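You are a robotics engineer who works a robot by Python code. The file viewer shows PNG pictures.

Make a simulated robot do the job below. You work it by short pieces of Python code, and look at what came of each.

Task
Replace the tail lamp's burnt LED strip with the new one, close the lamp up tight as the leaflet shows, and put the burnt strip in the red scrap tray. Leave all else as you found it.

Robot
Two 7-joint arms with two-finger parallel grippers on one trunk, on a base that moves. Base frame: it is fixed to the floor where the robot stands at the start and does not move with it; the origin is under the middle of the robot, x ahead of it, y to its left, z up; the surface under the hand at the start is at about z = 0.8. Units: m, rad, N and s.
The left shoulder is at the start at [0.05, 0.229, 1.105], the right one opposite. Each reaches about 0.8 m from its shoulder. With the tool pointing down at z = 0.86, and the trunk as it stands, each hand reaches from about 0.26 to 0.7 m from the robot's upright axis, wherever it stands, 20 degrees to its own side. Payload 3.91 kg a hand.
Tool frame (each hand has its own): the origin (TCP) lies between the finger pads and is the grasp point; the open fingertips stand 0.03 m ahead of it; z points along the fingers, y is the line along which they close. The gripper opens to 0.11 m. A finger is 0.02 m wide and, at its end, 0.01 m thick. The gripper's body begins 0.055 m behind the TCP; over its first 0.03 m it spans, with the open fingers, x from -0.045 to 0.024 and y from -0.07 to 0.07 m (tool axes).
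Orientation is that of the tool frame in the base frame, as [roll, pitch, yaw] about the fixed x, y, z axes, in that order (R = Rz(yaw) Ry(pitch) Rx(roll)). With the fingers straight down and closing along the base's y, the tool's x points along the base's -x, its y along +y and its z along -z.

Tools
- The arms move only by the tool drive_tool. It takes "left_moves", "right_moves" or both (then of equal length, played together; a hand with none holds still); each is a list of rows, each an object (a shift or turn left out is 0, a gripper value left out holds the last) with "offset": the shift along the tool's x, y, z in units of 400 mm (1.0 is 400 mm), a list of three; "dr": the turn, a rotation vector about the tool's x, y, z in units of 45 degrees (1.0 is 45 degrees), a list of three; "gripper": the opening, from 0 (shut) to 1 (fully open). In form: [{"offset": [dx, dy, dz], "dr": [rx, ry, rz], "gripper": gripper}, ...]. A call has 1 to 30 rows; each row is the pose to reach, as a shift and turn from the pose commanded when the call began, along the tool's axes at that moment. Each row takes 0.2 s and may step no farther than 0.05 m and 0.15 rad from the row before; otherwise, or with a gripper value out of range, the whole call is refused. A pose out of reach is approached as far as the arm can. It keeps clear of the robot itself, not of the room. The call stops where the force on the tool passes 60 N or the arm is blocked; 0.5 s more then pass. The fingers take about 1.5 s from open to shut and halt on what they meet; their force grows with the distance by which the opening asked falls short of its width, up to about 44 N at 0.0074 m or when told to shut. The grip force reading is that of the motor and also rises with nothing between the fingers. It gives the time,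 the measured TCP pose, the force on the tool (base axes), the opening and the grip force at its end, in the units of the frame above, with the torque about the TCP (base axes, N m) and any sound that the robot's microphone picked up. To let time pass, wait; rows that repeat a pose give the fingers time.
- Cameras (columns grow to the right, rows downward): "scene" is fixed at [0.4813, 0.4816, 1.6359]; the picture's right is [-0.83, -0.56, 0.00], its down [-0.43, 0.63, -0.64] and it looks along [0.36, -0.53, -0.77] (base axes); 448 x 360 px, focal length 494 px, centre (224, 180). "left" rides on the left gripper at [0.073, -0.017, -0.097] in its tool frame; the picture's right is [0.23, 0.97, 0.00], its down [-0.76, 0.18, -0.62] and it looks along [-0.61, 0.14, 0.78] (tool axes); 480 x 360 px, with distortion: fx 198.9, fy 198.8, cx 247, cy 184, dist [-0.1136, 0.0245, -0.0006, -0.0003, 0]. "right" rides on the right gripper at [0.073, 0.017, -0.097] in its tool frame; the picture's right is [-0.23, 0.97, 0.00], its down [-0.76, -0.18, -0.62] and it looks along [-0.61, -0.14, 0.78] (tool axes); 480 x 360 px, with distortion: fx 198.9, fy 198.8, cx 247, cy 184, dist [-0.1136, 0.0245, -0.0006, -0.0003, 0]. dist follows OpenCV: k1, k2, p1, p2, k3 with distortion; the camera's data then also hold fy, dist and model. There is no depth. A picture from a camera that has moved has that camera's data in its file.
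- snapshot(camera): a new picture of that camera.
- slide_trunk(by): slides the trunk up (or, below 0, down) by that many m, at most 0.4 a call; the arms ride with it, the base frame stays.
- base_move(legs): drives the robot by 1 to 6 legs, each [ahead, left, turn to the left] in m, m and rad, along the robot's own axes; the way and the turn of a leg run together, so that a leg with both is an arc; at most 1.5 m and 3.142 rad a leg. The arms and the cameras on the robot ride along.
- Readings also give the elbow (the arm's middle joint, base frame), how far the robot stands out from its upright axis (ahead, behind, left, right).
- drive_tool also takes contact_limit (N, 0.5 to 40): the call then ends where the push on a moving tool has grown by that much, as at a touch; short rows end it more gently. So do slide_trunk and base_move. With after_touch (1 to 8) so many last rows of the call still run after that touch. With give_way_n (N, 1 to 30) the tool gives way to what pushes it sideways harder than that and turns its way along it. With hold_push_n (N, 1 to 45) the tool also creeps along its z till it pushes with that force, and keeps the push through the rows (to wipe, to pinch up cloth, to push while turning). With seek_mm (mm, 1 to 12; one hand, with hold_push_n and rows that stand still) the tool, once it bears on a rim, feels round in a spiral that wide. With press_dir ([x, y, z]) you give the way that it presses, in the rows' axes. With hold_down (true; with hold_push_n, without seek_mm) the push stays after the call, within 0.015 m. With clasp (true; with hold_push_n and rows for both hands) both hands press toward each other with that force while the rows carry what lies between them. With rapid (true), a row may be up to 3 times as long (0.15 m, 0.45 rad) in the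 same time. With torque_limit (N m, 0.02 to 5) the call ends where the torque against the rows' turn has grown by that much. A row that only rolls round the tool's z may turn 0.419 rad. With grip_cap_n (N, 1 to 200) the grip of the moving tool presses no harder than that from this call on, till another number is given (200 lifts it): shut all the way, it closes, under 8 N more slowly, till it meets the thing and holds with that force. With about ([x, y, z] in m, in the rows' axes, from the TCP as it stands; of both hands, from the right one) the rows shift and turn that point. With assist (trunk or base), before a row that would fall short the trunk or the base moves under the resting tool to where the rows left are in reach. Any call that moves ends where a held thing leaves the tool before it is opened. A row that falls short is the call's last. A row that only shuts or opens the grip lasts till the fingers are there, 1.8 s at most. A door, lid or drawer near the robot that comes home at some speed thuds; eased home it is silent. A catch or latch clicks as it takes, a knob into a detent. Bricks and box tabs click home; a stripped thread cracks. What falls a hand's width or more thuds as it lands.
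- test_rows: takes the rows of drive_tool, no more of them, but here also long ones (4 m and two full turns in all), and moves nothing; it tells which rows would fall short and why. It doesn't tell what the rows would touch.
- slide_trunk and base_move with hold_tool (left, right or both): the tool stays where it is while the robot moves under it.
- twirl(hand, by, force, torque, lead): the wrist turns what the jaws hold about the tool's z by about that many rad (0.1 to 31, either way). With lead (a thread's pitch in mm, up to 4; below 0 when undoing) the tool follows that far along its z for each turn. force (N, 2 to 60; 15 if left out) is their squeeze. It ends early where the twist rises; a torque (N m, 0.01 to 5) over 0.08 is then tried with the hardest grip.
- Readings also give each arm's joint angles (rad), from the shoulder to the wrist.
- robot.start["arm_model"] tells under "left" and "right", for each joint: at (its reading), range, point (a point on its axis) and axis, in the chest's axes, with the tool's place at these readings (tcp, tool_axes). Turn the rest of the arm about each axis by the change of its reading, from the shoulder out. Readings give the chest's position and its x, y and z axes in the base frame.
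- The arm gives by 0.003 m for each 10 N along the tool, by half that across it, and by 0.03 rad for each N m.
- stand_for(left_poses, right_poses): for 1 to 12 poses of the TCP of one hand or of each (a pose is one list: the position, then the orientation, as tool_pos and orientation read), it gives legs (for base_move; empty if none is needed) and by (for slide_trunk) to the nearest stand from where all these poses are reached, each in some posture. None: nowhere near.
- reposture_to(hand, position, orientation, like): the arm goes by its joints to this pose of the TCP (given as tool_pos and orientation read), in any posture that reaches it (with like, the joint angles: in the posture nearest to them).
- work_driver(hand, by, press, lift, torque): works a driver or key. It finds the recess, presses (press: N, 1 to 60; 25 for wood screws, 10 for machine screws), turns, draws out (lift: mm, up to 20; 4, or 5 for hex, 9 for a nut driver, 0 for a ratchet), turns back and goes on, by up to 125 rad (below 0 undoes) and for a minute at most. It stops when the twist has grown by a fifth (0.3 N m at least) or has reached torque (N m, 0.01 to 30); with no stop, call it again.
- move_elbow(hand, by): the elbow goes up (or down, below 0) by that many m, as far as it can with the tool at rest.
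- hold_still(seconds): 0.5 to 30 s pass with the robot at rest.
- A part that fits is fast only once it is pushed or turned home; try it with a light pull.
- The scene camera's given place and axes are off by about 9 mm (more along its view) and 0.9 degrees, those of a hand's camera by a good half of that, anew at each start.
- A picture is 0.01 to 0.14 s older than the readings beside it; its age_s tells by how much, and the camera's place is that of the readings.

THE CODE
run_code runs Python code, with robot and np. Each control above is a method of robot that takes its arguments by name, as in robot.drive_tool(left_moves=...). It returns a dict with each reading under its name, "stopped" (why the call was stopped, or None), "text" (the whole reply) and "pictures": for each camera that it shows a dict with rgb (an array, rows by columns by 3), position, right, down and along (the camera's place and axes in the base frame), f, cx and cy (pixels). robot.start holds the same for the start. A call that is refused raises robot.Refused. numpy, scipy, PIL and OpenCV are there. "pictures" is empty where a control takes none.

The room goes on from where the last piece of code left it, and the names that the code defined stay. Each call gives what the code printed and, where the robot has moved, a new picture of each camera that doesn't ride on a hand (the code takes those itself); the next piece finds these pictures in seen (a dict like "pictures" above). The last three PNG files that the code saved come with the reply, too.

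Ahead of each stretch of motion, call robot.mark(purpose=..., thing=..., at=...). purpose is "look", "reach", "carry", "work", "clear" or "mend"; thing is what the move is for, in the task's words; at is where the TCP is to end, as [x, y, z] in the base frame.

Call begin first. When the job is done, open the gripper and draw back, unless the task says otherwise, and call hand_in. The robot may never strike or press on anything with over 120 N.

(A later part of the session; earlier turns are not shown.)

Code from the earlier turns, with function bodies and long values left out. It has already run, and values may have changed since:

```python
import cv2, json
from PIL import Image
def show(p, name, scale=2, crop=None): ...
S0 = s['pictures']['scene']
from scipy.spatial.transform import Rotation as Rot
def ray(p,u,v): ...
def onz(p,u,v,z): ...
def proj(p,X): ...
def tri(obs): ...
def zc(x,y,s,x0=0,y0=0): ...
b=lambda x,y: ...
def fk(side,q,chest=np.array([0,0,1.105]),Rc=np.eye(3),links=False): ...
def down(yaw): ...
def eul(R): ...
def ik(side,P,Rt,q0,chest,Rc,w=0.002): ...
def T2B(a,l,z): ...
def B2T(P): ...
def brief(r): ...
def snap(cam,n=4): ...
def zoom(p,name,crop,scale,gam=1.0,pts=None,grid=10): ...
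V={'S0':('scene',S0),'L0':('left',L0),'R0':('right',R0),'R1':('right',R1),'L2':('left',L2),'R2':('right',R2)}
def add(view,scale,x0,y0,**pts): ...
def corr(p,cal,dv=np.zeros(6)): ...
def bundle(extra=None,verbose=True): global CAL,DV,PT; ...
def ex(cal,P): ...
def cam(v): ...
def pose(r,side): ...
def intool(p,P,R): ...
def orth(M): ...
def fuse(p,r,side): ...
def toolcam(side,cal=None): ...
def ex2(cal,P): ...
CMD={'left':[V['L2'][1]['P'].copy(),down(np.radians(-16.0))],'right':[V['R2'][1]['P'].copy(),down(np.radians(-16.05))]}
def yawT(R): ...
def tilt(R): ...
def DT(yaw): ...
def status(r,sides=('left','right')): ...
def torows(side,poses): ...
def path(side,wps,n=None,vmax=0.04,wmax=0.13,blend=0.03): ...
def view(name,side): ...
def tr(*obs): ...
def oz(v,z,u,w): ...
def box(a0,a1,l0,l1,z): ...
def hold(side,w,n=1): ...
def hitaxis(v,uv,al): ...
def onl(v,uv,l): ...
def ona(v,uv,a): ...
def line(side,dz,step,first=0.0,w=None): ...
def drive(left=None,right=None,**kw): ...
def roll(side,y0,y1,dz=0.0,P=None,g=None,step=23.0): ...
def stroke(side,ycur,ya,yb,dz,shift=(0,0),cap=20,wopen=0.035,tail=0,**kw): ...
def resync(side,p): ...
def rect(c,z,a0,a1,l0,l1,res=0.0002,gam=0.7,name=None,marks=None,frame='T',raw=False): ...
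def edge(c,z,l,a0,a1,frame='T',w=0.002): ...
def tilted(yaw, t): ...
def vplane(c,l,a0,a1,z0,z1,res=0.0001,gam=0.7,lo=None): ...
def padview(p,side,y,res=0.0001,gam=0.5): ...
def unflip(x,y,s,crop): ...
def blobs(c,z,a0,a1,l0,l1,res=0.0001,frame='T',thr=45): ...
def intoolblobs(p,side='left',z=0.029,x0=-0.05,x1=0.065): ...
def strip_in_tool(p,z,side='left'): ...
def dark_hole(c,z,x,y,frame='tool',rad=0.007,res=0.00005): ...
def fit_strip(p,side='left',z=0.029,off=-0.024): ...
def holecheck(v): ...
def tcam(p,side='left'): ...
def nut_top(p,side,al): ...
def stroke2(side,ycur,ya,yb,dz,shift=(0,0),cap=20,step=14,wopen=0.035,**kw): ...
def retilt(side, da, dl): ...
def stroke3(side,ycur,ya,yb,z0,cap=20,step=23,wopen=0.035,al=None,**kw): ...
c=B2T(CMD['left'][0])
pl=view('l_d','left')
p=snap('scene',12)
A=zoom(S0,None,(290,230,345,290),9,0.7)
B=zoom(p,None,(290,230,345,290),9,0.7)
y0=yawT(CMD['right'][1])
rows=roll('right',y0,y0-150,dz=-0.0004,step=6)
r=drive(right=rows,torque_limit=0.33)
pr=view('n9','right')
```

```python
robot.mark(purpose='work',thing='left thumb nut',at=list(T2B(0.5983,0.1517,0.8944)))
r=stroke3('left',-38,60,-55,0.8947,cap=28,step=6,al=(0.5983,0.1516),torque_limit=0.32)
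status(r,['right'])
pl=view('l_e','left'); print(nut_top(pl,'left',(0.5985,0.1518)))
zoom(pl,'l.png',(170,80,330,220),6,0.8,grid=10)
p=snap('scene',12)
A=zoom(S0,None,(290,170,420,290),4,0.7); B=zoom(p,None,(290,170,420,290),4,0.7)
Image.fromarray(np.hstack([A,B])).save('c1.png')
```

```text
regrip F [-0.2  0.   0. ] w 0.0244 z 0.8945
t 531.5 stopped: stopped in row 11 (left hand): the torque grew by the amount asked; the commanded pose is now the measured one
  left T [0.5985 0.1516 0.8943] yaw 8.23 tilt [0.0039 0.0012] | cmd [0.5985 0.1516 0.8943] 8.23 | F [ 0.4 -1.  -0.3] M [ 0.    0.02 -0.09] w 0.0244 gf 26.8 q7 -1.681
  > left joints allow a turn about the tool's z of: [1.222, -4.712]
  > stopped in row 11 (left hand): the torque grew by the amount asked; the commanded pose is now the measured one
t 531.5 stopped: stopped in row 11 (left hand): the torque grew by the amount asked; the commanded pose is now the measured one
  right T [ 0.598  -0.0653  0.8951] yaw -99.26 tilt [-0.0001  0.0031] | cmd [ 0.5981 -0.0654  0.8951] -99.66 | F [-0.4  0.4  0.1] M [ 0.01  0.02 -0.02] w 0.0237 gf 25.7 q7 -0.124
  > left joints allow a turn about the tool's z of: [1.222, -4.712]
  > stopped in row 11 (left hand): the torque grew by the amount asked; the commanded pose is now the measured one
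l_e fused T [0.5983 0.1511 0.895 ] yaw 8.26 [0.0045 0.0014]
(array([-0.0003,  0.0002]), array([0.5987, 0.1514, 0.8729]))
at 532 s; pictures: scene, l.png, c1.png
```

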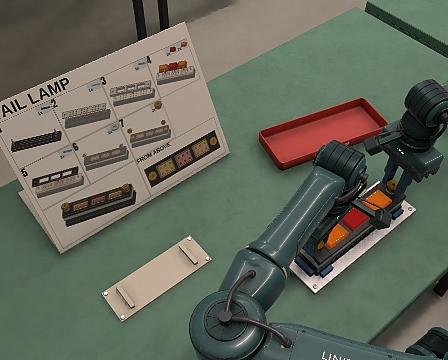

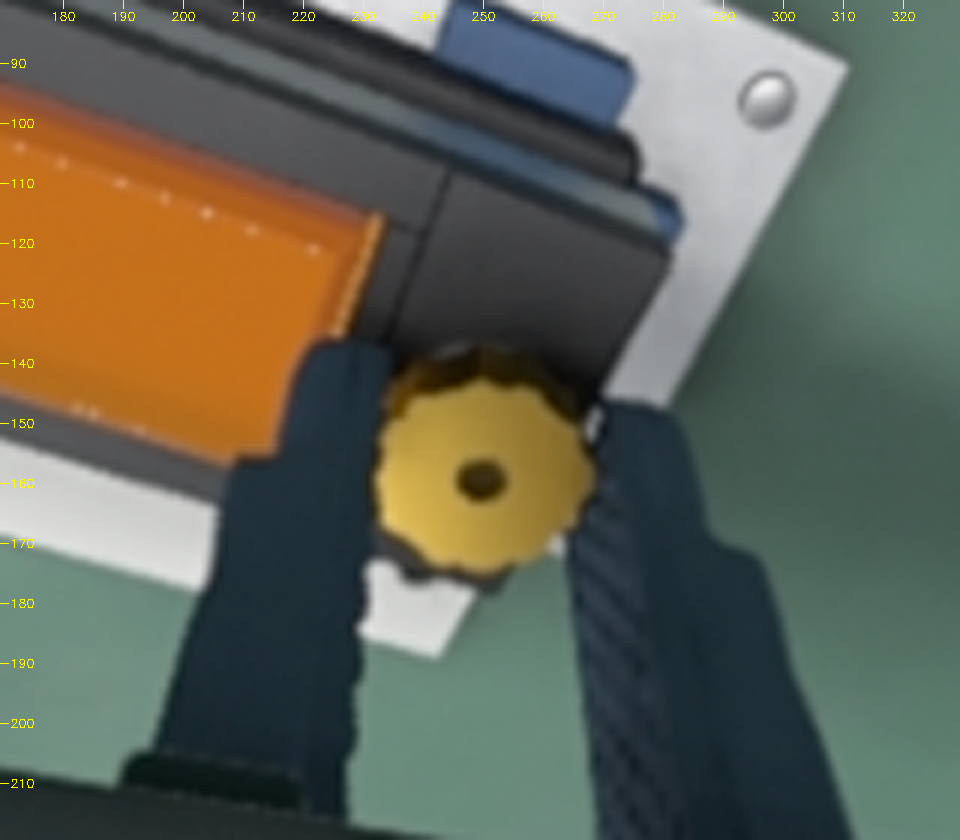

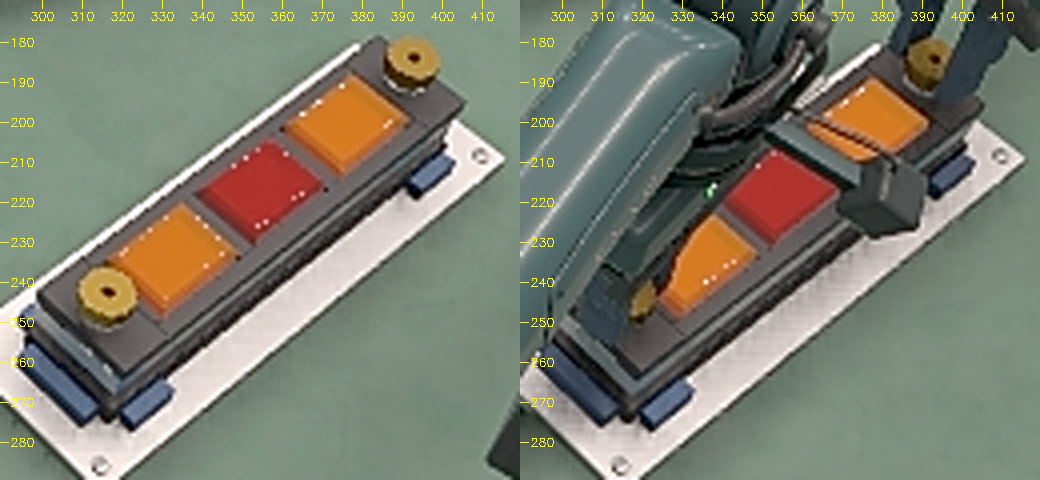

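```python
ims=[]
for k in ('L4','L5','l_e'):
    c=cam(k)
    h,d=dark_hole(c,0.8725,0.5985,0.1518,frame='T',rad=0.005)
    es=[[round(edge(c,z,l,a0,a1),5) for l in (0.10,0.11,0.12,0.13)] for z,a0,a1 in ((0.8545,0.5695,0.574),)]
    print(k,'hole',h.round(5),'bezel edge',es)
    ims.append(rect(c,0.83,0.55,0.63,0.12,0.185,res=0.00015))
Image.fromarray(np.hstack(ims)).save('c1.png')
```

```text
L4 hole [0.598  0.1516] bezel edge [[0.57019, 0.57023, 0.57023, 0.57019]]
L5 hole [0.5984 0.1517] bezel edge [[0.5709, 0.57076, 0.57065, 0.57045]]
l_e hole [0.5989 0.1515] bezel edge [[0.57124, 0.57125, 0.57126, 0.57135]]
at 532 s; pictures: c1.png
```

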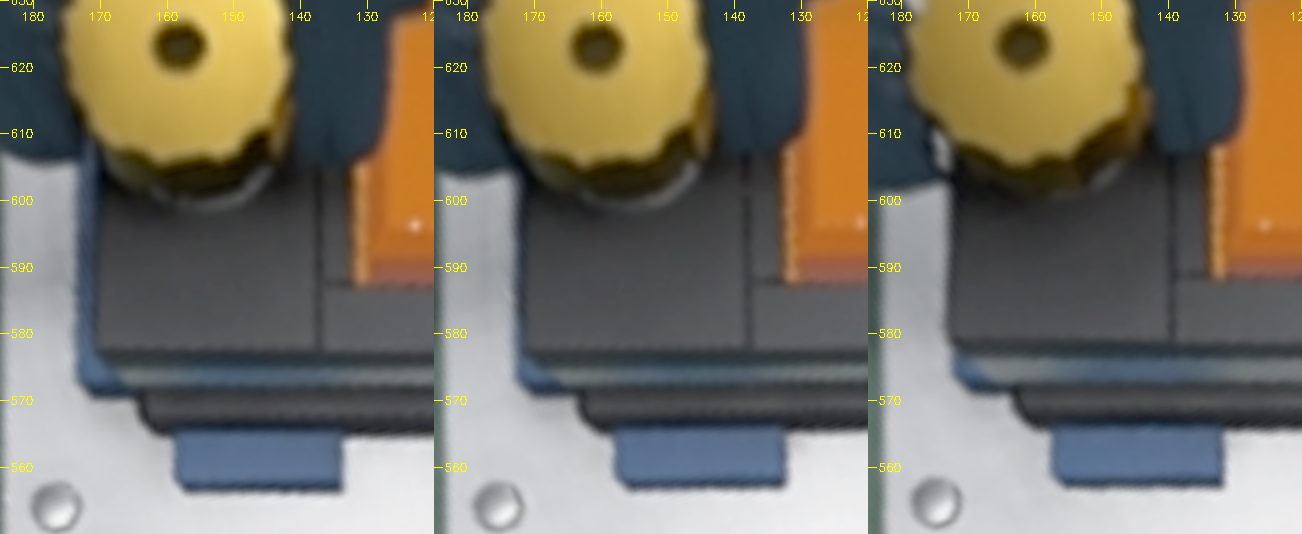

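```python
robot.mark(purpose='work',thing='both thumb nuts',at=list(T2B(0.5983,0.1517,0.8944)))
yl=yawT(CMD['left'][1]); yr=yawT(CMD['right'][1])
lr=roll('left',yl,yl-24,dz=-0.00007,step=6); rr=roll('right',yr,yr-24,dz=-0.00007,step=6)
r=drive(left=lr,right=rr,torque_limit=0.55)
```

```text
t 533.6 stopped: None
  left T [0.5985 0.1516 0.8943] yaw -15.20 tilt [ 0.0062 -0.    ] | cmd [0.5985 0.1516 0.8942] -15.77 | F [ 0.4 -0.5  0.5] M [ 0.02 -0.02  0.05] w 0.0242 gf 24.4 q7 -2.089
  right T [ 0.5978 -0.0652  0.895 ] yaw -122.35 tilt [0.0011 0.0029] | cmd [ 0.5981 -0.0654  0.895 ] -123.66 | F [-1.5  1.2 -0.3] M [-0.03  0.03  0.41] w 0.0237 gf 25.6 q7 0.278
  > left joints allow a turn about the tool's z of: [0.873, -5.236]
  > right joints allow a turn about the tool's z of: [2.793, -3.316]
at 534 s; pictures: scene
```

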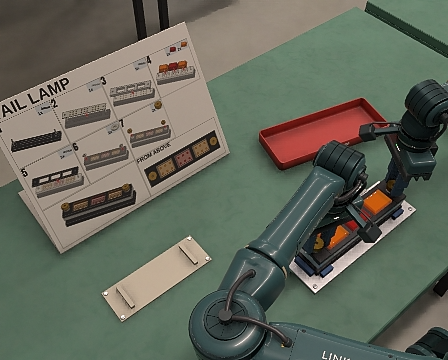

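```python
print(r['text'])
pl=view('l_f','left')
A=zoom(V['l_e'][1],None,(215,125,285,190),8,0.8); B=zoom(pl,None,(215,125,285,190),8,0.8)
Image.fromarray(np.hstack([A,B])).save('c1.png')
def lobes(p_,side,al):
    tc=tcam(p_,side); (x,y),_=nut_top(p_,side,al)
    th=np.radians(np.arange(0,360,1.0)); rs=np.linspace(0.0115,0.0135,21)
    X=np.stack([x+np.outer(np.cos(th),rs),y+np.outer(np.sin(th),rs),np.full((360,21),0.022)],-1)
    uv=proj(tc,X.reshape(-1,3)).reshape(360,21,2).astype(np.float32)
    im=cv2.remap(p_['rgb'],uv[...,0],uv[...,1],cv2.INTER_CUBIC).astype(float)
    g=im[...,0].mean(1); g=g-cv2.GaussianBlur(np.tile(g,3)[:,None],(0,0),12)[360:720,0]
    F=np.fft.rfft(g); k=8+np.argmax(abs(F[8:20])); return k,round(float(-np.degrees(np.angle(F[12]))/12%30),1),round(abs(F[12])/180,1)
for k in ('l_b','l_c','l_d','l_e','l_f'): print(k,lobes(V[k][1],'left',(0.5985,0.1518)))
pr=view('n10','right')
for k in ('n8','n9','n10'):
    print(k,lobes(V[k][1],'right',(0.5983,-0.0642)))
s=robot.snapshot(camera='left'); print(s['text'])
```

```text
t: 533.6
left_tool_pos: [0.6171, -0.0192, 0.8943]
left_orientation: [3.14, 0.006, 2.597]
left_ft_force: [0.2, -0.6, 0.5]
left_wrist_torque: [0.01, -0.02, 0.05]
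left_width: 0.0242
left_grasp_force: 24.4
left_joint angles: [1.405, 0.6, -1.492, 1.925, -1.707, 1.602, -2.089]
left_elbow: [0.605, 0.2819, 1.0783]
right_tool_pos: [0.5567, -0.2275, 0.895]
right_orientation: [-3.141, -0.003, 0.727]
right_ft_force: [-1.1, 1.6, -0.3]
right_wrist_torque: [-0.02, 0.04, 0.41]
right_width: 0.0237
right_grasp_force: 25.6
right_joint angles: [1.3, 0.627, -1.365, 1.944, -1.759, 1.688, 0.278]
right_elbow: [0.3791, -0.4668, 1.0525]
left joints allow a turn about the tool's z of: [0.873, -5.236]
right joints allow a turn about the tool's z of: [2.793, -3.316]
trunk travel left (down, up): [-0.34, 0.163]
robot x, y, heading: [0.1932, -0.0042, -0.283]
stands out: [0.487, 0.295, 0.447, 0.458]
chest position: [0.1956, -0.0052, 1.1182]
chest axes: [[0.9611, -0.2764, 0.0002], [0.2764, 0.9611, -0.0001], [-0.0002, 0.0001, 1.0]]
l_f fused T [0.599  0.1519 0.8951] yaw -15.20 [ 0.0047 -0.0011]
l_b (np.int64(12), 10.5, np.float64(12.4))
l_c (np.int64(8), 29.2, np.float64(2.0))
l_d (np.int64(12), 12.0, np.float64(13.6))
l_e (np.int64(12), 15.2, np.float64(12.3))
l_f (np.int64(12), 21.3, np.float64(21.9))
n10 fused T [ 0.5981 -0.0647  0.8953] yaw -122.35 [0.0005 0.0024]
n8 (np.int64(12), 0.7, np.float64(12.7))
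n9 (np.int64(8), 7.6, np.float64(0.8))
n10 (np.int64(11), 18.8, np.float64(1.0))
taken
at 534 s; pictures: c1.png
```

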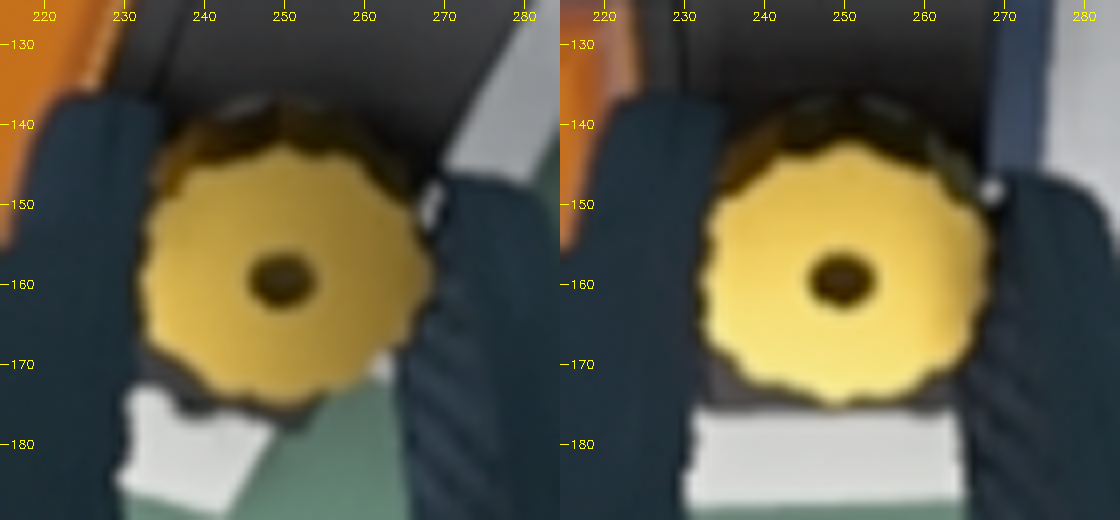

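```python
yl=yawT(CMD['left'][1])
lr=hold('left',0.0,2)+[(P,R,0.0) for P,R,g in roll('left',yl,yl-40,dz=-0.0001,step=4)]
r=drive(left=lr,grip_cap_n=44,torque_limit=0.38)
status(r,['right'])
pl=view('l_g','left')
ph=lobes(pl,'left',(0.5985,0.1518)); print(ph,'world',(ph[1]-yawT(pl['R']))%30)
```

```text
t 535.3 stopped: stopped in row 7 (left hand): the torque grew by the amount asked; the commanded pose is now the measured one
  left T [0.5986 0.1515 0.8943] yaw -23.57 tilt [-0.0012 -0.0001] | cmd [0.5986 0.1515 0.8943] -23.57 | F [-0.8 -0.1  0.4] M [-0.02 -0.02 -0.13] w 0.0232 gf 40.1 q7 -2.239
  > left joints allow a turn about the tool's z of: [0.698, -5.236]
  > stopped in row 7 (left hand): the torque grew by the amount asked; the commanded pose is now the measured one
t 535.3 stopped: stopped in row 7 (left hand): the torque grew by the amount asked; the commanded pose is now the measured one
  right T [ 0.5981 -0.0654  0.895 ] yaw -122.98 tilt [0.0024 0.0008] | cmd [ 0.5981 -0.0654  0.895 ] -123.66 | F [-0.9  0.   0.4] M [-0.03 -0.01  0.08] w 0.0237 gf 26.0 q7 0.288
  > left joints allow a turn about the tool's z of: [0.698, -5.236]
  > stopped in row 7 (left hand): the torque grew by the amount asked; the commanded pose is now the measured one
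l_g fused T [0.5989 0.1517 0.8944] yaw -23.63 [-0.0013  0.0002]
(np.int64(12), 13.7, np.float64(17.4)) world 7.33091184054193
at 535 s; pictures: scene
```

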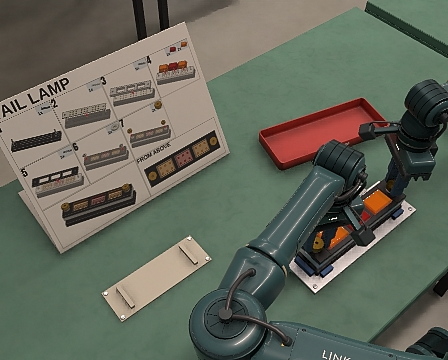

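```python
def plane_img(c,O,U,Vv,u0,u1,v0,v1,res,gam=0.6):
    us=np.arange(u0,u1,res); vs=np.arange(v0,v1,res)
    Ug,Vg=np.meshgrid(us,vs)
    X=O+Ug.reshape(-1,1)*U+Vg.reshape(-1,1)*Vv
    uv=proj(c,X).reshape(Ug.shape+(2,)).astype(np.float32)
    im=cv2.remap(c['rgb'],uv[...,0],uv[...,1],cv2.INTER_CUBIC)
    im=np.ascontiguousarray((255*(im/255.)**gam).astype(np.uint8))
    for u in np.arange(np.ceil(u0*100),np.floor(u1*100)+1)/100:
        x=int(round((u-u0)/res)); cv2.line(im,(x,0),(x,8),(255,255,0),1); cv2.putText(im,'%d'%round(u*1000),(x-12,20),0,0.38,(255,255,0),1)
    for v in np.arange(np.ceil(v0*100),np.floor(v1*100)+1)/100:
        y=int(round((v-v0)/res)); cv2.line(im,(0,y),(8,y),(255,255,0),1); cv2.putText(im,'%d'%round(v*1000),(10,y+4),0,0.38,(255,255,0),1)
    return im
tc=tcam(V['n1'][1],'right')
Image.fromarray(plane_img(tc,np.array([0.01,0,0]),np.array([0,1.,0]),np.array([0,0,1.]),-0.055,0.055,-0.06,0.04,0.000125)).save('c1.png')
pr=view('n11','right')
A=rect('n11',0.805,0.60,0.71,-0.11,0.10,res=0.0002,name='c2.png')
B=rect('l_b',0.805,0.60,0.71,0.03,0.21,res=0.0002,name='c3.png')
```

```text
n11 fused T [ 0.5982 -0.0654  0.895 ] yaw -123.03 [0.0018 0.0007]
at 535 s; pictures: c1.png, c2.png, c3.png
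```

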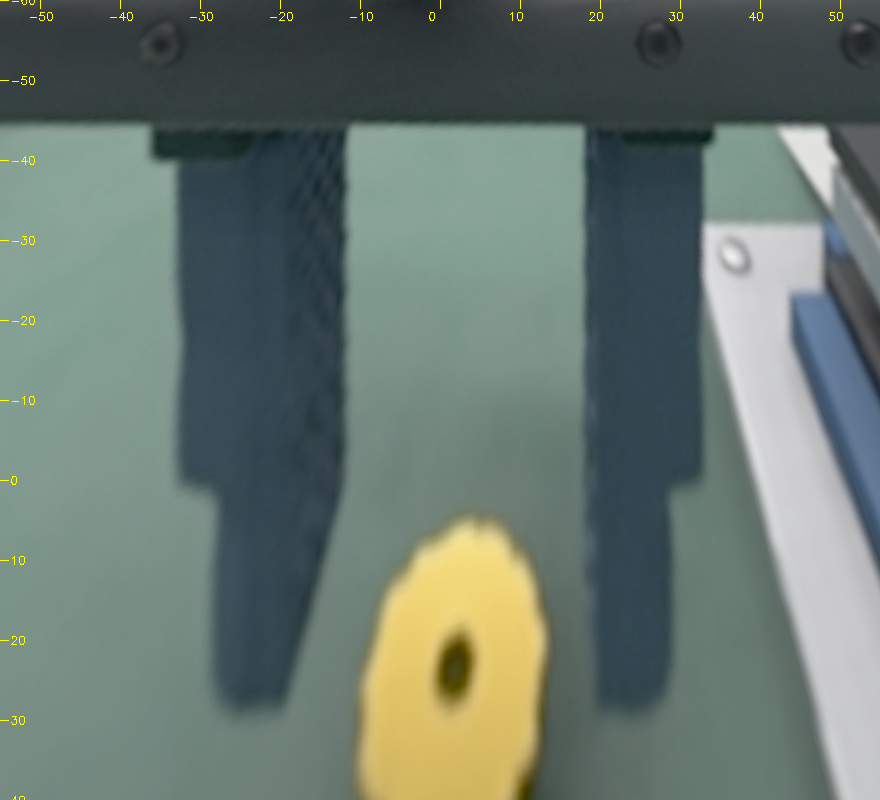

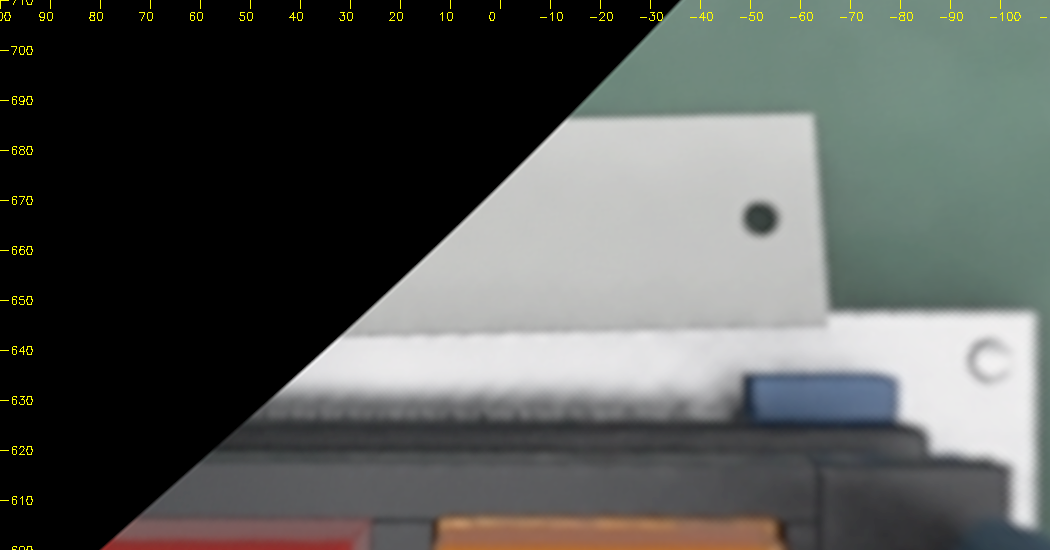

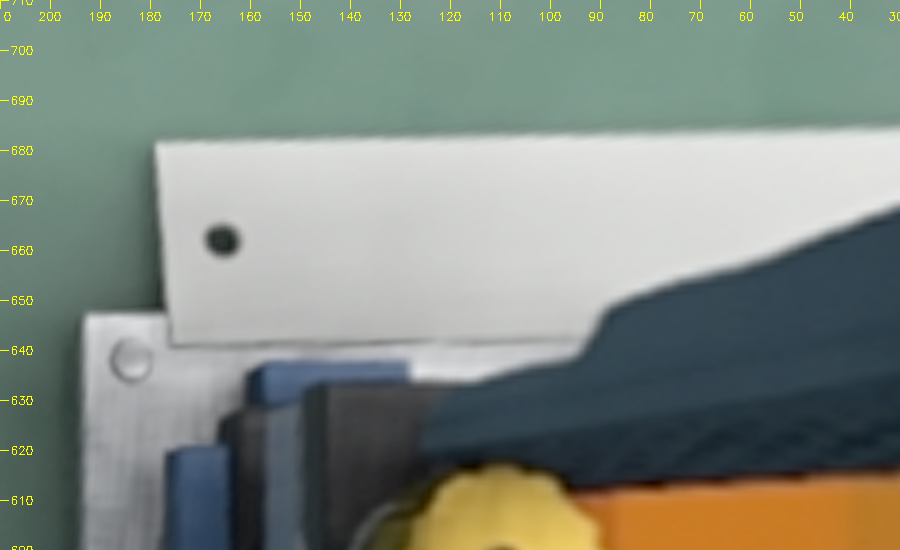

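```python
def leanR(yaw,th):  # tool's top leans ahead (+a) by th degrees
    return Rot.from_rotvec(T2B(0,1,0)*np.radians(th)).as_matrix()@DT(yaw)
Rs=leanR(-89.0,4.8); print('z',B2T(Rs[:,2]),'x',B2T(Rs[:,0]),'y',B2T(Rs[:,1]))
zT=np.array([-np.sin(np.radians(4.8)),0,-np.cos(np.radians(4.8))])
GS=np.array([0.6672,0.057,0.8337])
hov=GS-zT*0.052
robot.mark(purpose='clear',thing='both thumb nuts',at=list(T2B(0.52,0.31,0.98)))
cl=B2T(CMD['left'][0]); cr=B2T(CMD['right'][0])
r=drive(left=hold('left',0.038),right=hold('right',0.038),grip_cap_n=12,quiet=True)
robot.mark(purpose='reach',thing='burnt LED strip',at=list(T2B(*GS)))
lrows=path('left',[((cl[0],cl[1],0.935),None,None),((0.52,0.31,0.98),DT(0),None)],vmax=0.04,blend=0.02)
rrows=path('right',[((cr[0],cr[1],0.928),None,0.040),((0.672,0.045,0.928),Rs,0.050),(tuple(GS-zT*0.07),Rs,0.050),(tuple(hov),Rs,0.050)],vmax=0.028,blend=0.015)
print(len(lrows),len(rrows))
r=drive(left=lrows,right=rrows)
pr=view('b1','right')
zoom(pr,'r.png',(0,0,480,360),2,0.8,grid=20)
rect('b1',0.805,0.60,0.71,-0.02,0.20,res=0.0002,name='c2.png')
```

```text
z [-0.0837 -0.     -0.9965] x [-0.0174  0.9998  0.0015] y [ 0.9963  0.0175 -0.0837]
9 11
t 538.3 stopped: None
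  left T [0.5187 0.3102 0.9802] yaw 0.21 tilt [-0.      0.0026] | cmd [0.52 0.31 0.98] -0.00 | F [-0.2  0.  -0.4] M [ 0.01 -0.04  0.04] w 0.0385 gf 0.0 q7 -2.044
  right T [0.6694 0.0589 0.8859] yaw -88.48 tilt [-0.0876  0.0017] | cmd [0.6716 0.057  0.8855] -89.00 | F [ 0.7 -0.3  0.7] M [0.   0.   0.03] w 0.0503 gf 0.0 q7 -0.452
  > left joints allow a turn about the tool's z of: [0.873, -5.061]
  > right joints allow a turn about the tool's z of: [3.491, -2.443]
b1 fused T [0.6699 0.0588 0.886 ] yaw -88.47 [-0.0875  0.0024]
at 538 s; pictures: scene, r.png, c2.png
```

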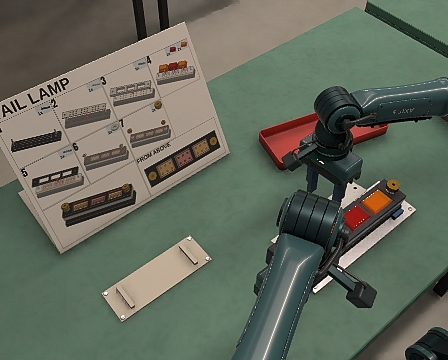

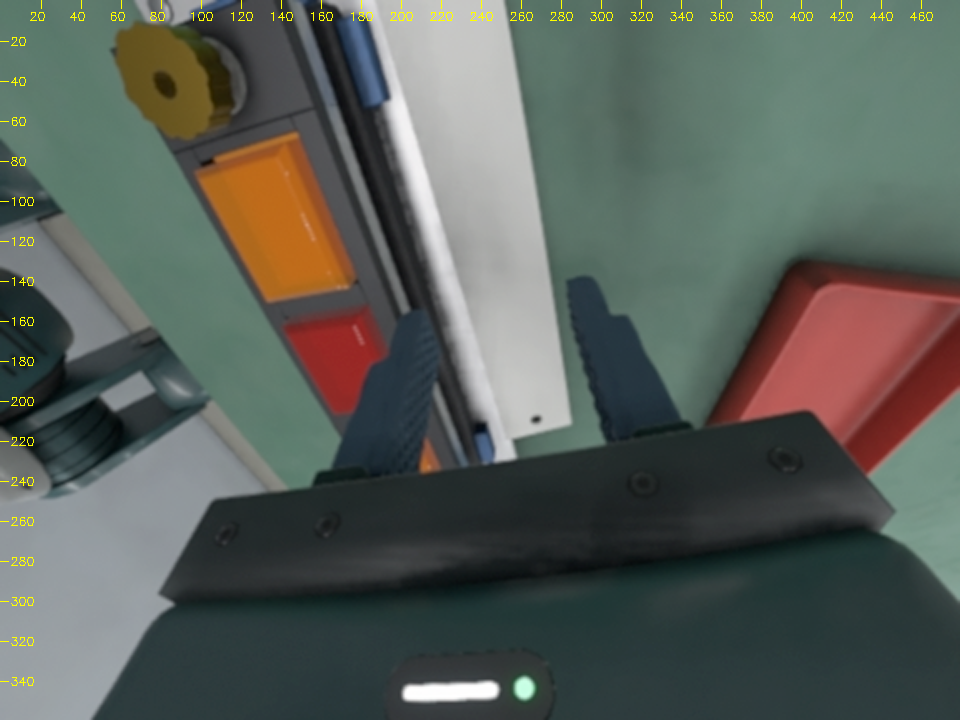

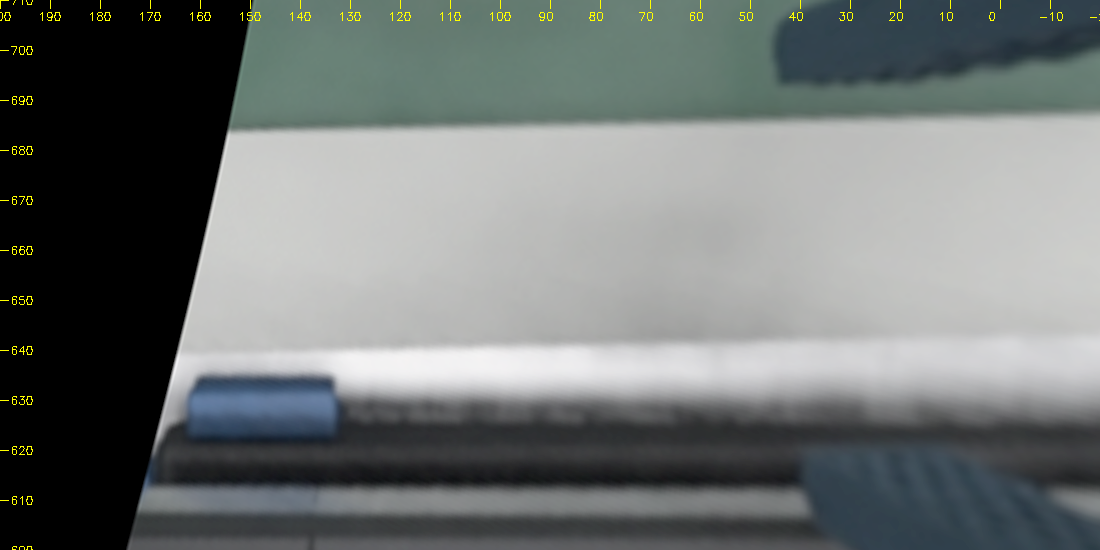

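```python
GS=np.array([0.6680,0.0565,0.8337])
ds=[0.047,0.042,0.037,0.032,0.027,0.022,0.017,0.012,0.008,0.005,0.003,0.002,0.001,0.0,-0.001,-0.002,-0.003,-0.004]
rows=[(T2B(*(GS-zT*d)),Rs,None) for d in ds]
r=drive(right=rows,contact_limit=3.5)
pr=view('b2','right')
zoom(pr,'r.png',(170,90,330,220),6,0.8,grid=10)
tc=tcam(pr,'right')
rect(tc,0.029,-0.03,0.04,-0.045,0.045,res=0.0001,name='c2.png',frame='tool')
```

```text
t 542.0 stopped: stopped in row 16 (right hand): the force on the tool changed by as much as was asked; the commanded pose now lies on the row's line, as far along as the tool got
  right T [0.6661 0.0577 0.8361] yaw -88.54 tilt [-0.0876  0.0018] | cmd [0.6661 0.0577 0.8361] -89.00 | F [-0.5  0.1  0.4] M [-0.   -0.03 -0.02] w 0.0503 gf 0.4 q7 -0.466
  > right joints allow a turn about the tool's z of: [3.491, -2.443]
  > stopped in row 16 (right hand): the force on the tool changed by as much as was asked; the commanded pose now lies on the row's line, as far along as the tool got
b2 fused T [0.6658 0.0585 0.836 ] yaw -88.54 [-0.0875  0.0011]
at 542 s; pictures: scene, r.png, c2.png
```

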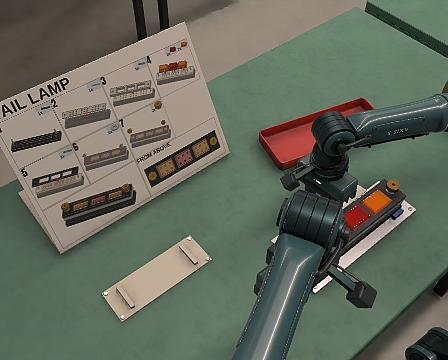

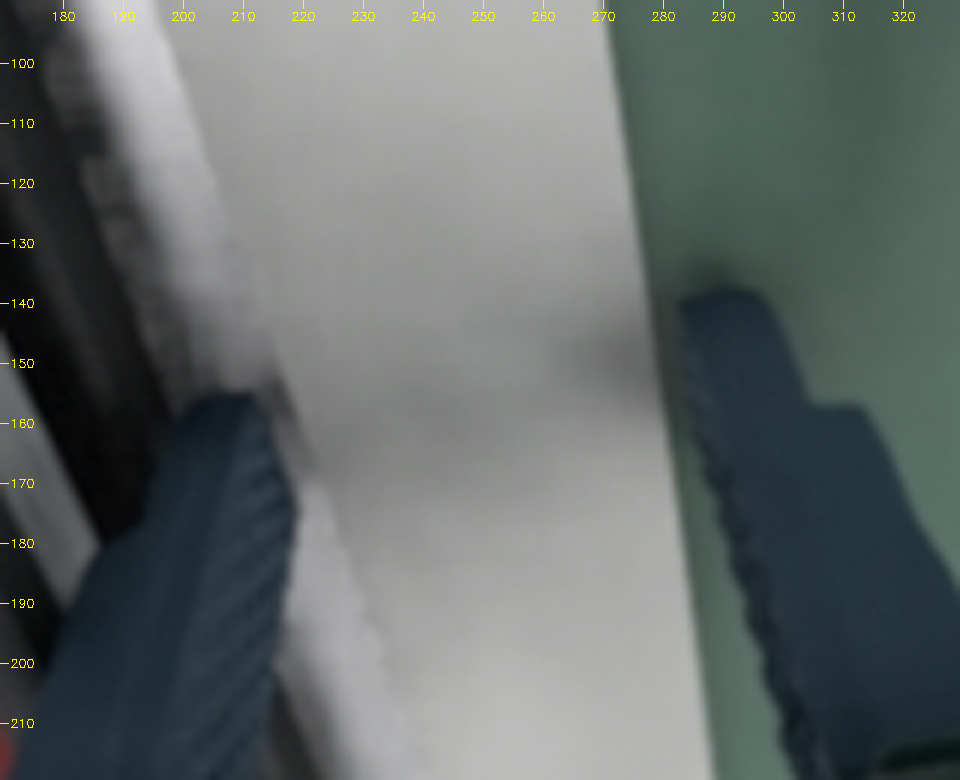

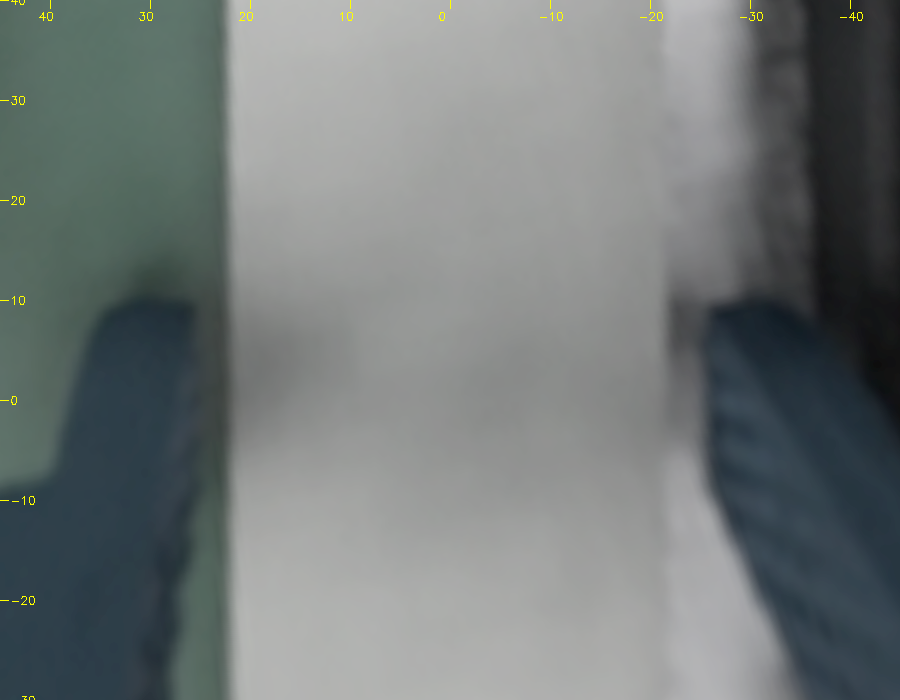

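```python
r=drive(right=hold('right',None,5),hold_push_n=4)
print(r['right_ft_force'],r['right_wrist_torque'])
pr=view('b3','right')
tc=tcam(pr,'right')
rect(tc,0.029,-0.03,0.04,-0.045,0.045,res=0.0001,name='c2.png',frame='tool')
zoom(pr,'r.png',(60,0,330,260),3,0.6,grid=10)
```

```text
t 543.1 stopped: None
  right T [0.6662 0.0577 0.836 ] yaw -88.54 tilt [-0.0895 -0.0003] | cmd [0.6682 0.0565 0.8359] -89.00 | F [-0.7 -0.   4.2] M [-0.03  0.1   0.  ] w 0.0503 gf 0.5 q7 -0.468
  > left_mean force: [0.14, -0.13, -0.09]
  > right_mean force: [-0.22, -0.29, 3.48]
  > right joints allow a turn about the tool's z of: [3.491, -2.443]
[-0.7, 0.2, 4.2] [0.0, 0.1, 0.0]
b3 fused T [0.6663 0.0575 0.836 ] yaw -88.50 [-0.0889  0.0009]
at 543 s; pictures: scene, c2.png, r.png
```

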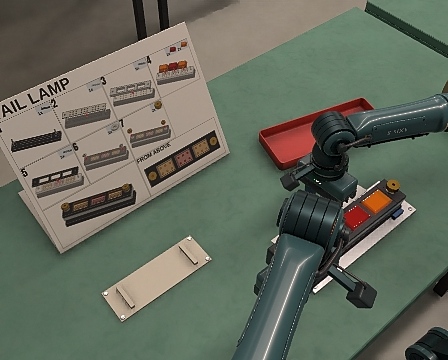

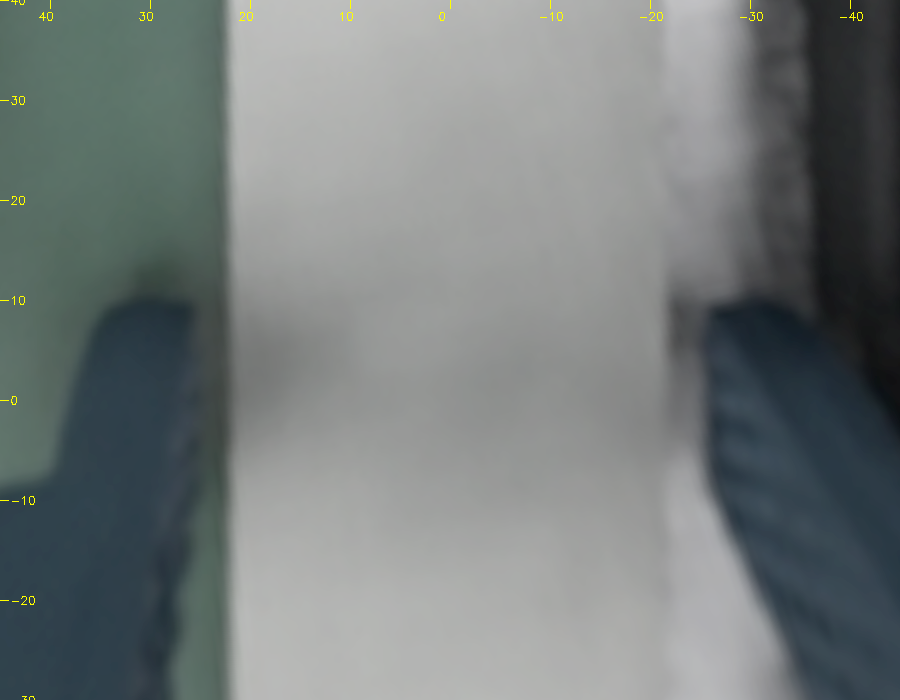

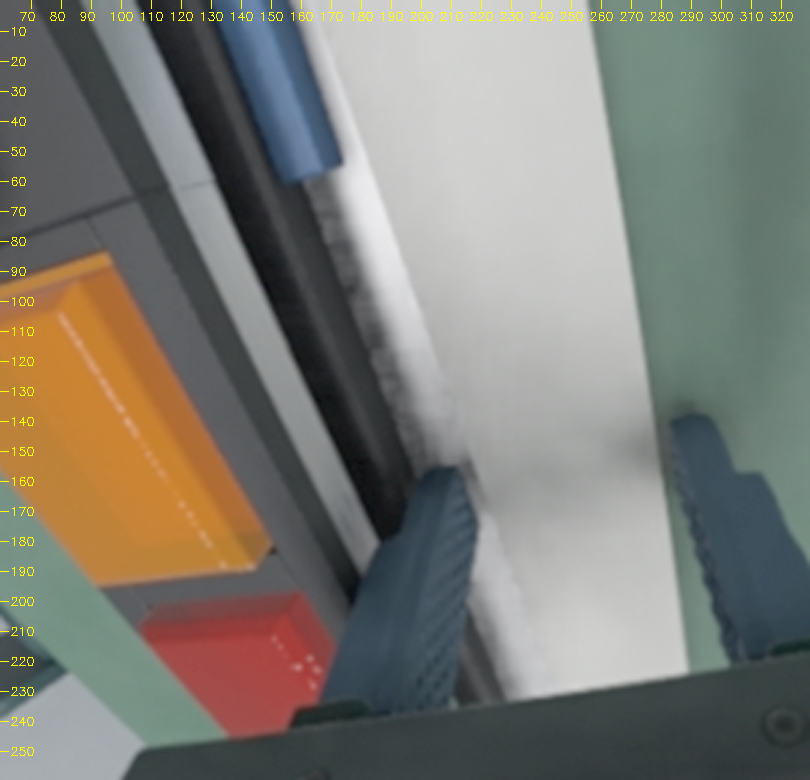

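```python
ims=[]
for k in ('n6_2','n7_0','n9','n11'):
    print(k,B2T(np.array(cam(k)['position'])))
    ims.append(rect(k,0.805,0.63,0.70,-0.115,-0.04,res=0.00015,gam=1.0))
Image.fromarray(np.vstack([np.hstack(ims[:2]),np.hstack(ims[2:])])).save('c1.png')
def edge_l(c,z,a,l0,l1,w=0.0015):
    im,As,ls=rect(c,z,a-w,a+w,l0,l1,res=0.0001,raw=True)
    g=cv2.GaussianBlur(im.astype(np.float32),(0,0),3).mean(0); d=np.linalg.norm(np.gradient(g,axis=0),axis=1); d[:4]=0;d[-4:]=0
    i=np.argmax(d); m=(d>0.6*d[i])&(abs(np.arange(len(d))-i)<15); return float((ls[m]*d[m]).sum()/d[m].sum())
for k in ('n5','n6_0','n6_1','n6_2','n7_0','n9','n10','n11'):
    c=cam(k)
    print(k,B2T(np.array(c['position'])),'strip end',[round(edge_l(c,0.805,a,-0.070,-0.057),5) for a in (0.652,0.660,0.675,0.683)],'plate end',round(edge_l(c,0.805,0.644,-0.114,-0.102),5))
```

```text
n6_2 [ 0.6033 -0.1393  0.9897]
n7_0 [ 0.6207 -0.136   0.9921]
n9 [0.6241 0.0049 0.992 ]
n11 [ 0.6501 -0.0117  0.9914]
n5 [ 0.6029 -0.14    0.9936] strip end [-0.063, -0.06385, -0.065, -0.06548] plate end -0.1058
n6_0 [ 0.6021 -0.1388  0.9915] strip end [-0.0625, -0.06329, -0.06399, -0.06459] plate end -0.10506
n6_1 [ 0.6031 -0.1387  0.9902] strip end [-0.06284, -0.06301, -0.0639, -0.06469] plate end -0.10524
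n6_2 [ 0.6033 -0.1393  0.9897] strip end [-0.06345, -0.0643, -0.06524, -0.0659] plate end -0.10601
n7_0 [ 0.6207 -0.136   0.9921] strip end [-0.06281, -0.06321, -0.06406, -0.0643] plate end -0.10546
n9 [0.6241 0.0049 0.992 ] strip end [-0.06515, -0.06421, -0.0628, -0.062] plate end -0.10681
n10 [ 0.6496 -0.0106  0.9917] strip end [-0.0655, -0.06491, -0.06391, -0.06335] plate end -0.10696
n11 [ 0.6501 -0.0117  0.9914] strip end [-0.06531, -0.0647, -0.06347, -0.06285] plate end -0.10695
at 543 s; pictures: c1.png
```

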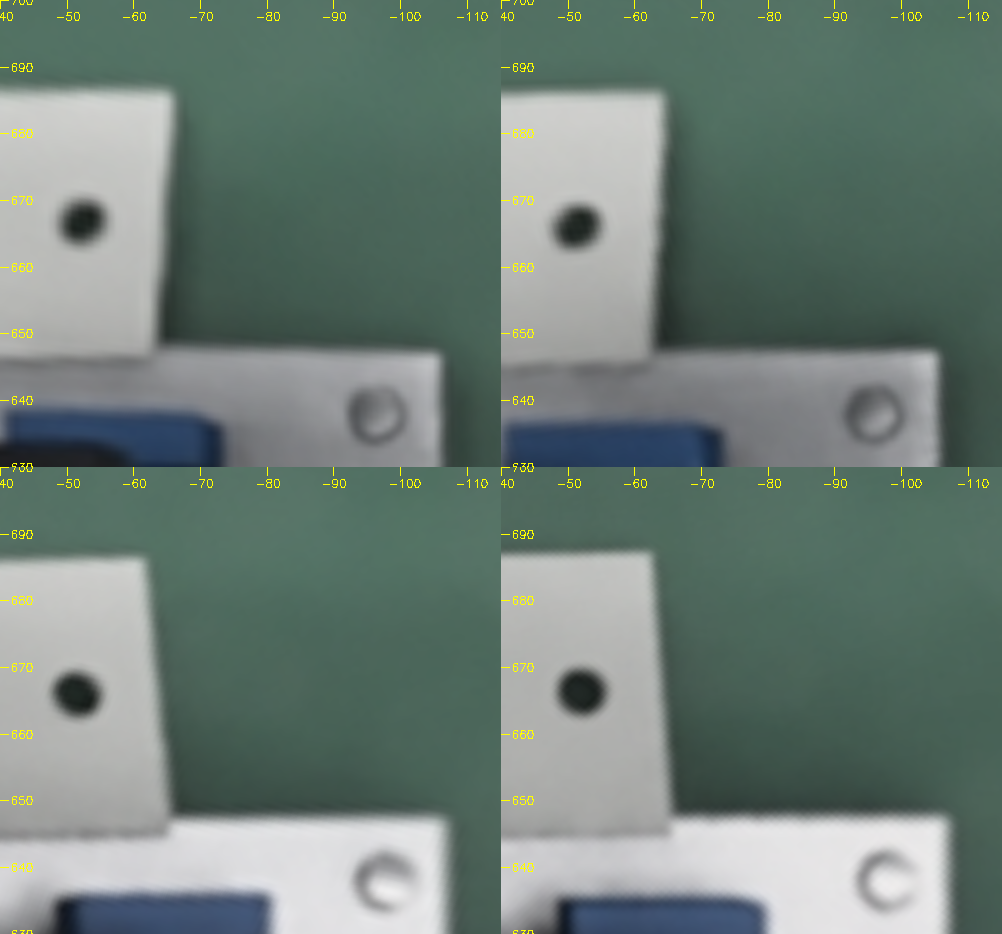

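```python
robot.mark(purpose='work',thing='burnt LED strip',at=list(T2B(0.693,0.057,0.834)))
P0=CMD['right'][0].copy(); R=CMD['right'][1].copy()
up=P0-R[:,2]*0.0075
r=drive(right=[(P0-R[:,2]*0.005,R,None),(up,R,None),(up,R,0.006/0.11)])
pr=view('b4','right')
zoom(pr,'r.png',(170,90,330,220),6,0.8,grid=10)
```

```text
t 547.2 stopped: None
  right T [0.6672 0.0579 0.8423] yaw -88.54 tilt [-0.0856  0.0018] | cmd [0.6688 0.0565 0.8434] -89.00 | F [-0.3  0.3 -0.9] M [-0.    0.01 -0.04] w 0.0053 gf 0.1 q7 -0.463
  > right joints allow a turn about the tool's z of: [3.491, -2.443]
b4 fused T [0.6674 0.0589 0.8418] yaw -88.52 [-0.0857  0.0019]
at 547 s; pictures: scene, r.png
```

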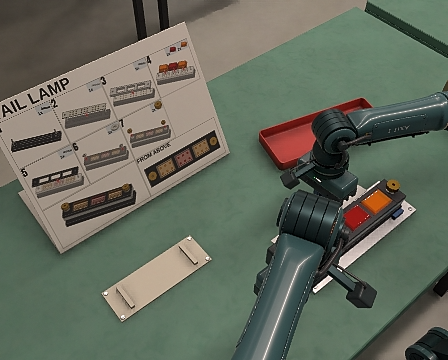

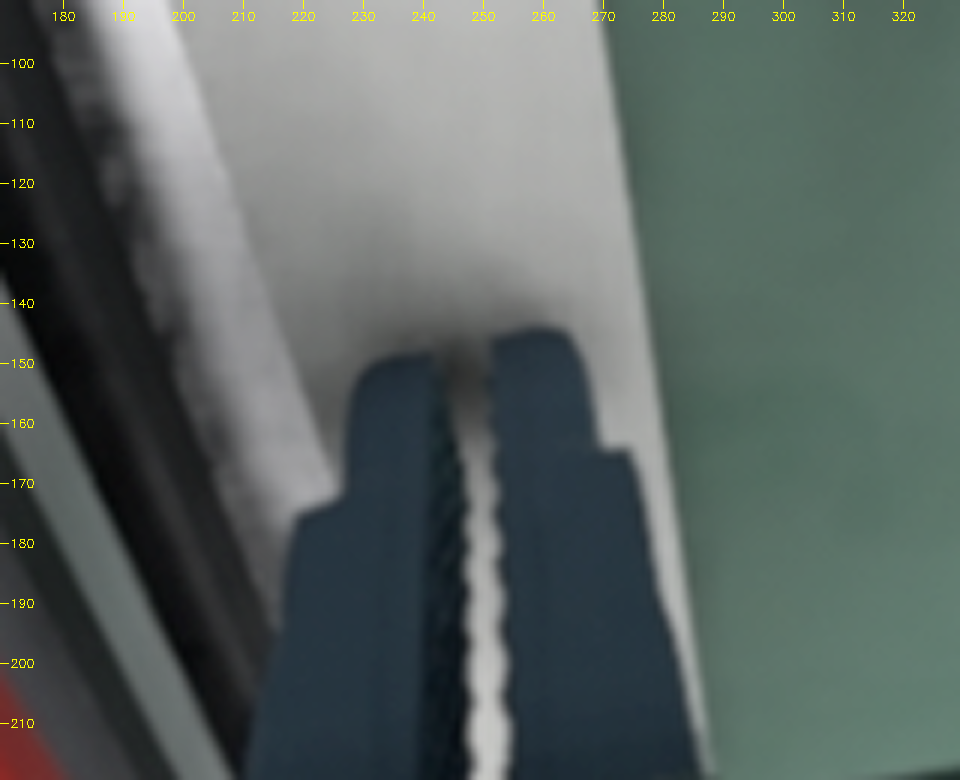

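```python
c0=B2T(CMD['right'][0]); N=14
rows=hold('right',None,3)
for i in range(1,N+1):
    u=i/N
    rows.append((T2B(c0[0]+0.026*u,c0[1],c0[2]-0.003*np.clip((u-0.15)/0.3,0,1)),leanR(-89.0,4.8*(1-u)),None))
r=drive(right=rows,hold_push_n=5)
pr=view('b5','right')
zoom(pr,'r.png',(0,0,480,360),2,0.8,grid=20)
rect('b5',0.803,0.62,0.74,-0.07,0.15,res=0.0002,name='c2.png')
```

```text
t 550.9 stopped: None
  right T [0.69   0.0593 0.8323] yaw -88.37 tilt [-0.0006  0.001 ] | cmd [0.6948 0.0565 0.8404] -89.00 | F [-2.8  0.1  4.8] M [-0.05  0.09 -0.03] w 0.0049 gf 0.0 q7 -0.496
  > right joints allow a turn about the tool's z of: [3.84, -2.443]
b5 fused T [0.6899 0.0593 0.8324] yaw -88.36 [-0.0002  0.0015]
at 551 s; pictures: scene, r.png, c2.png
```

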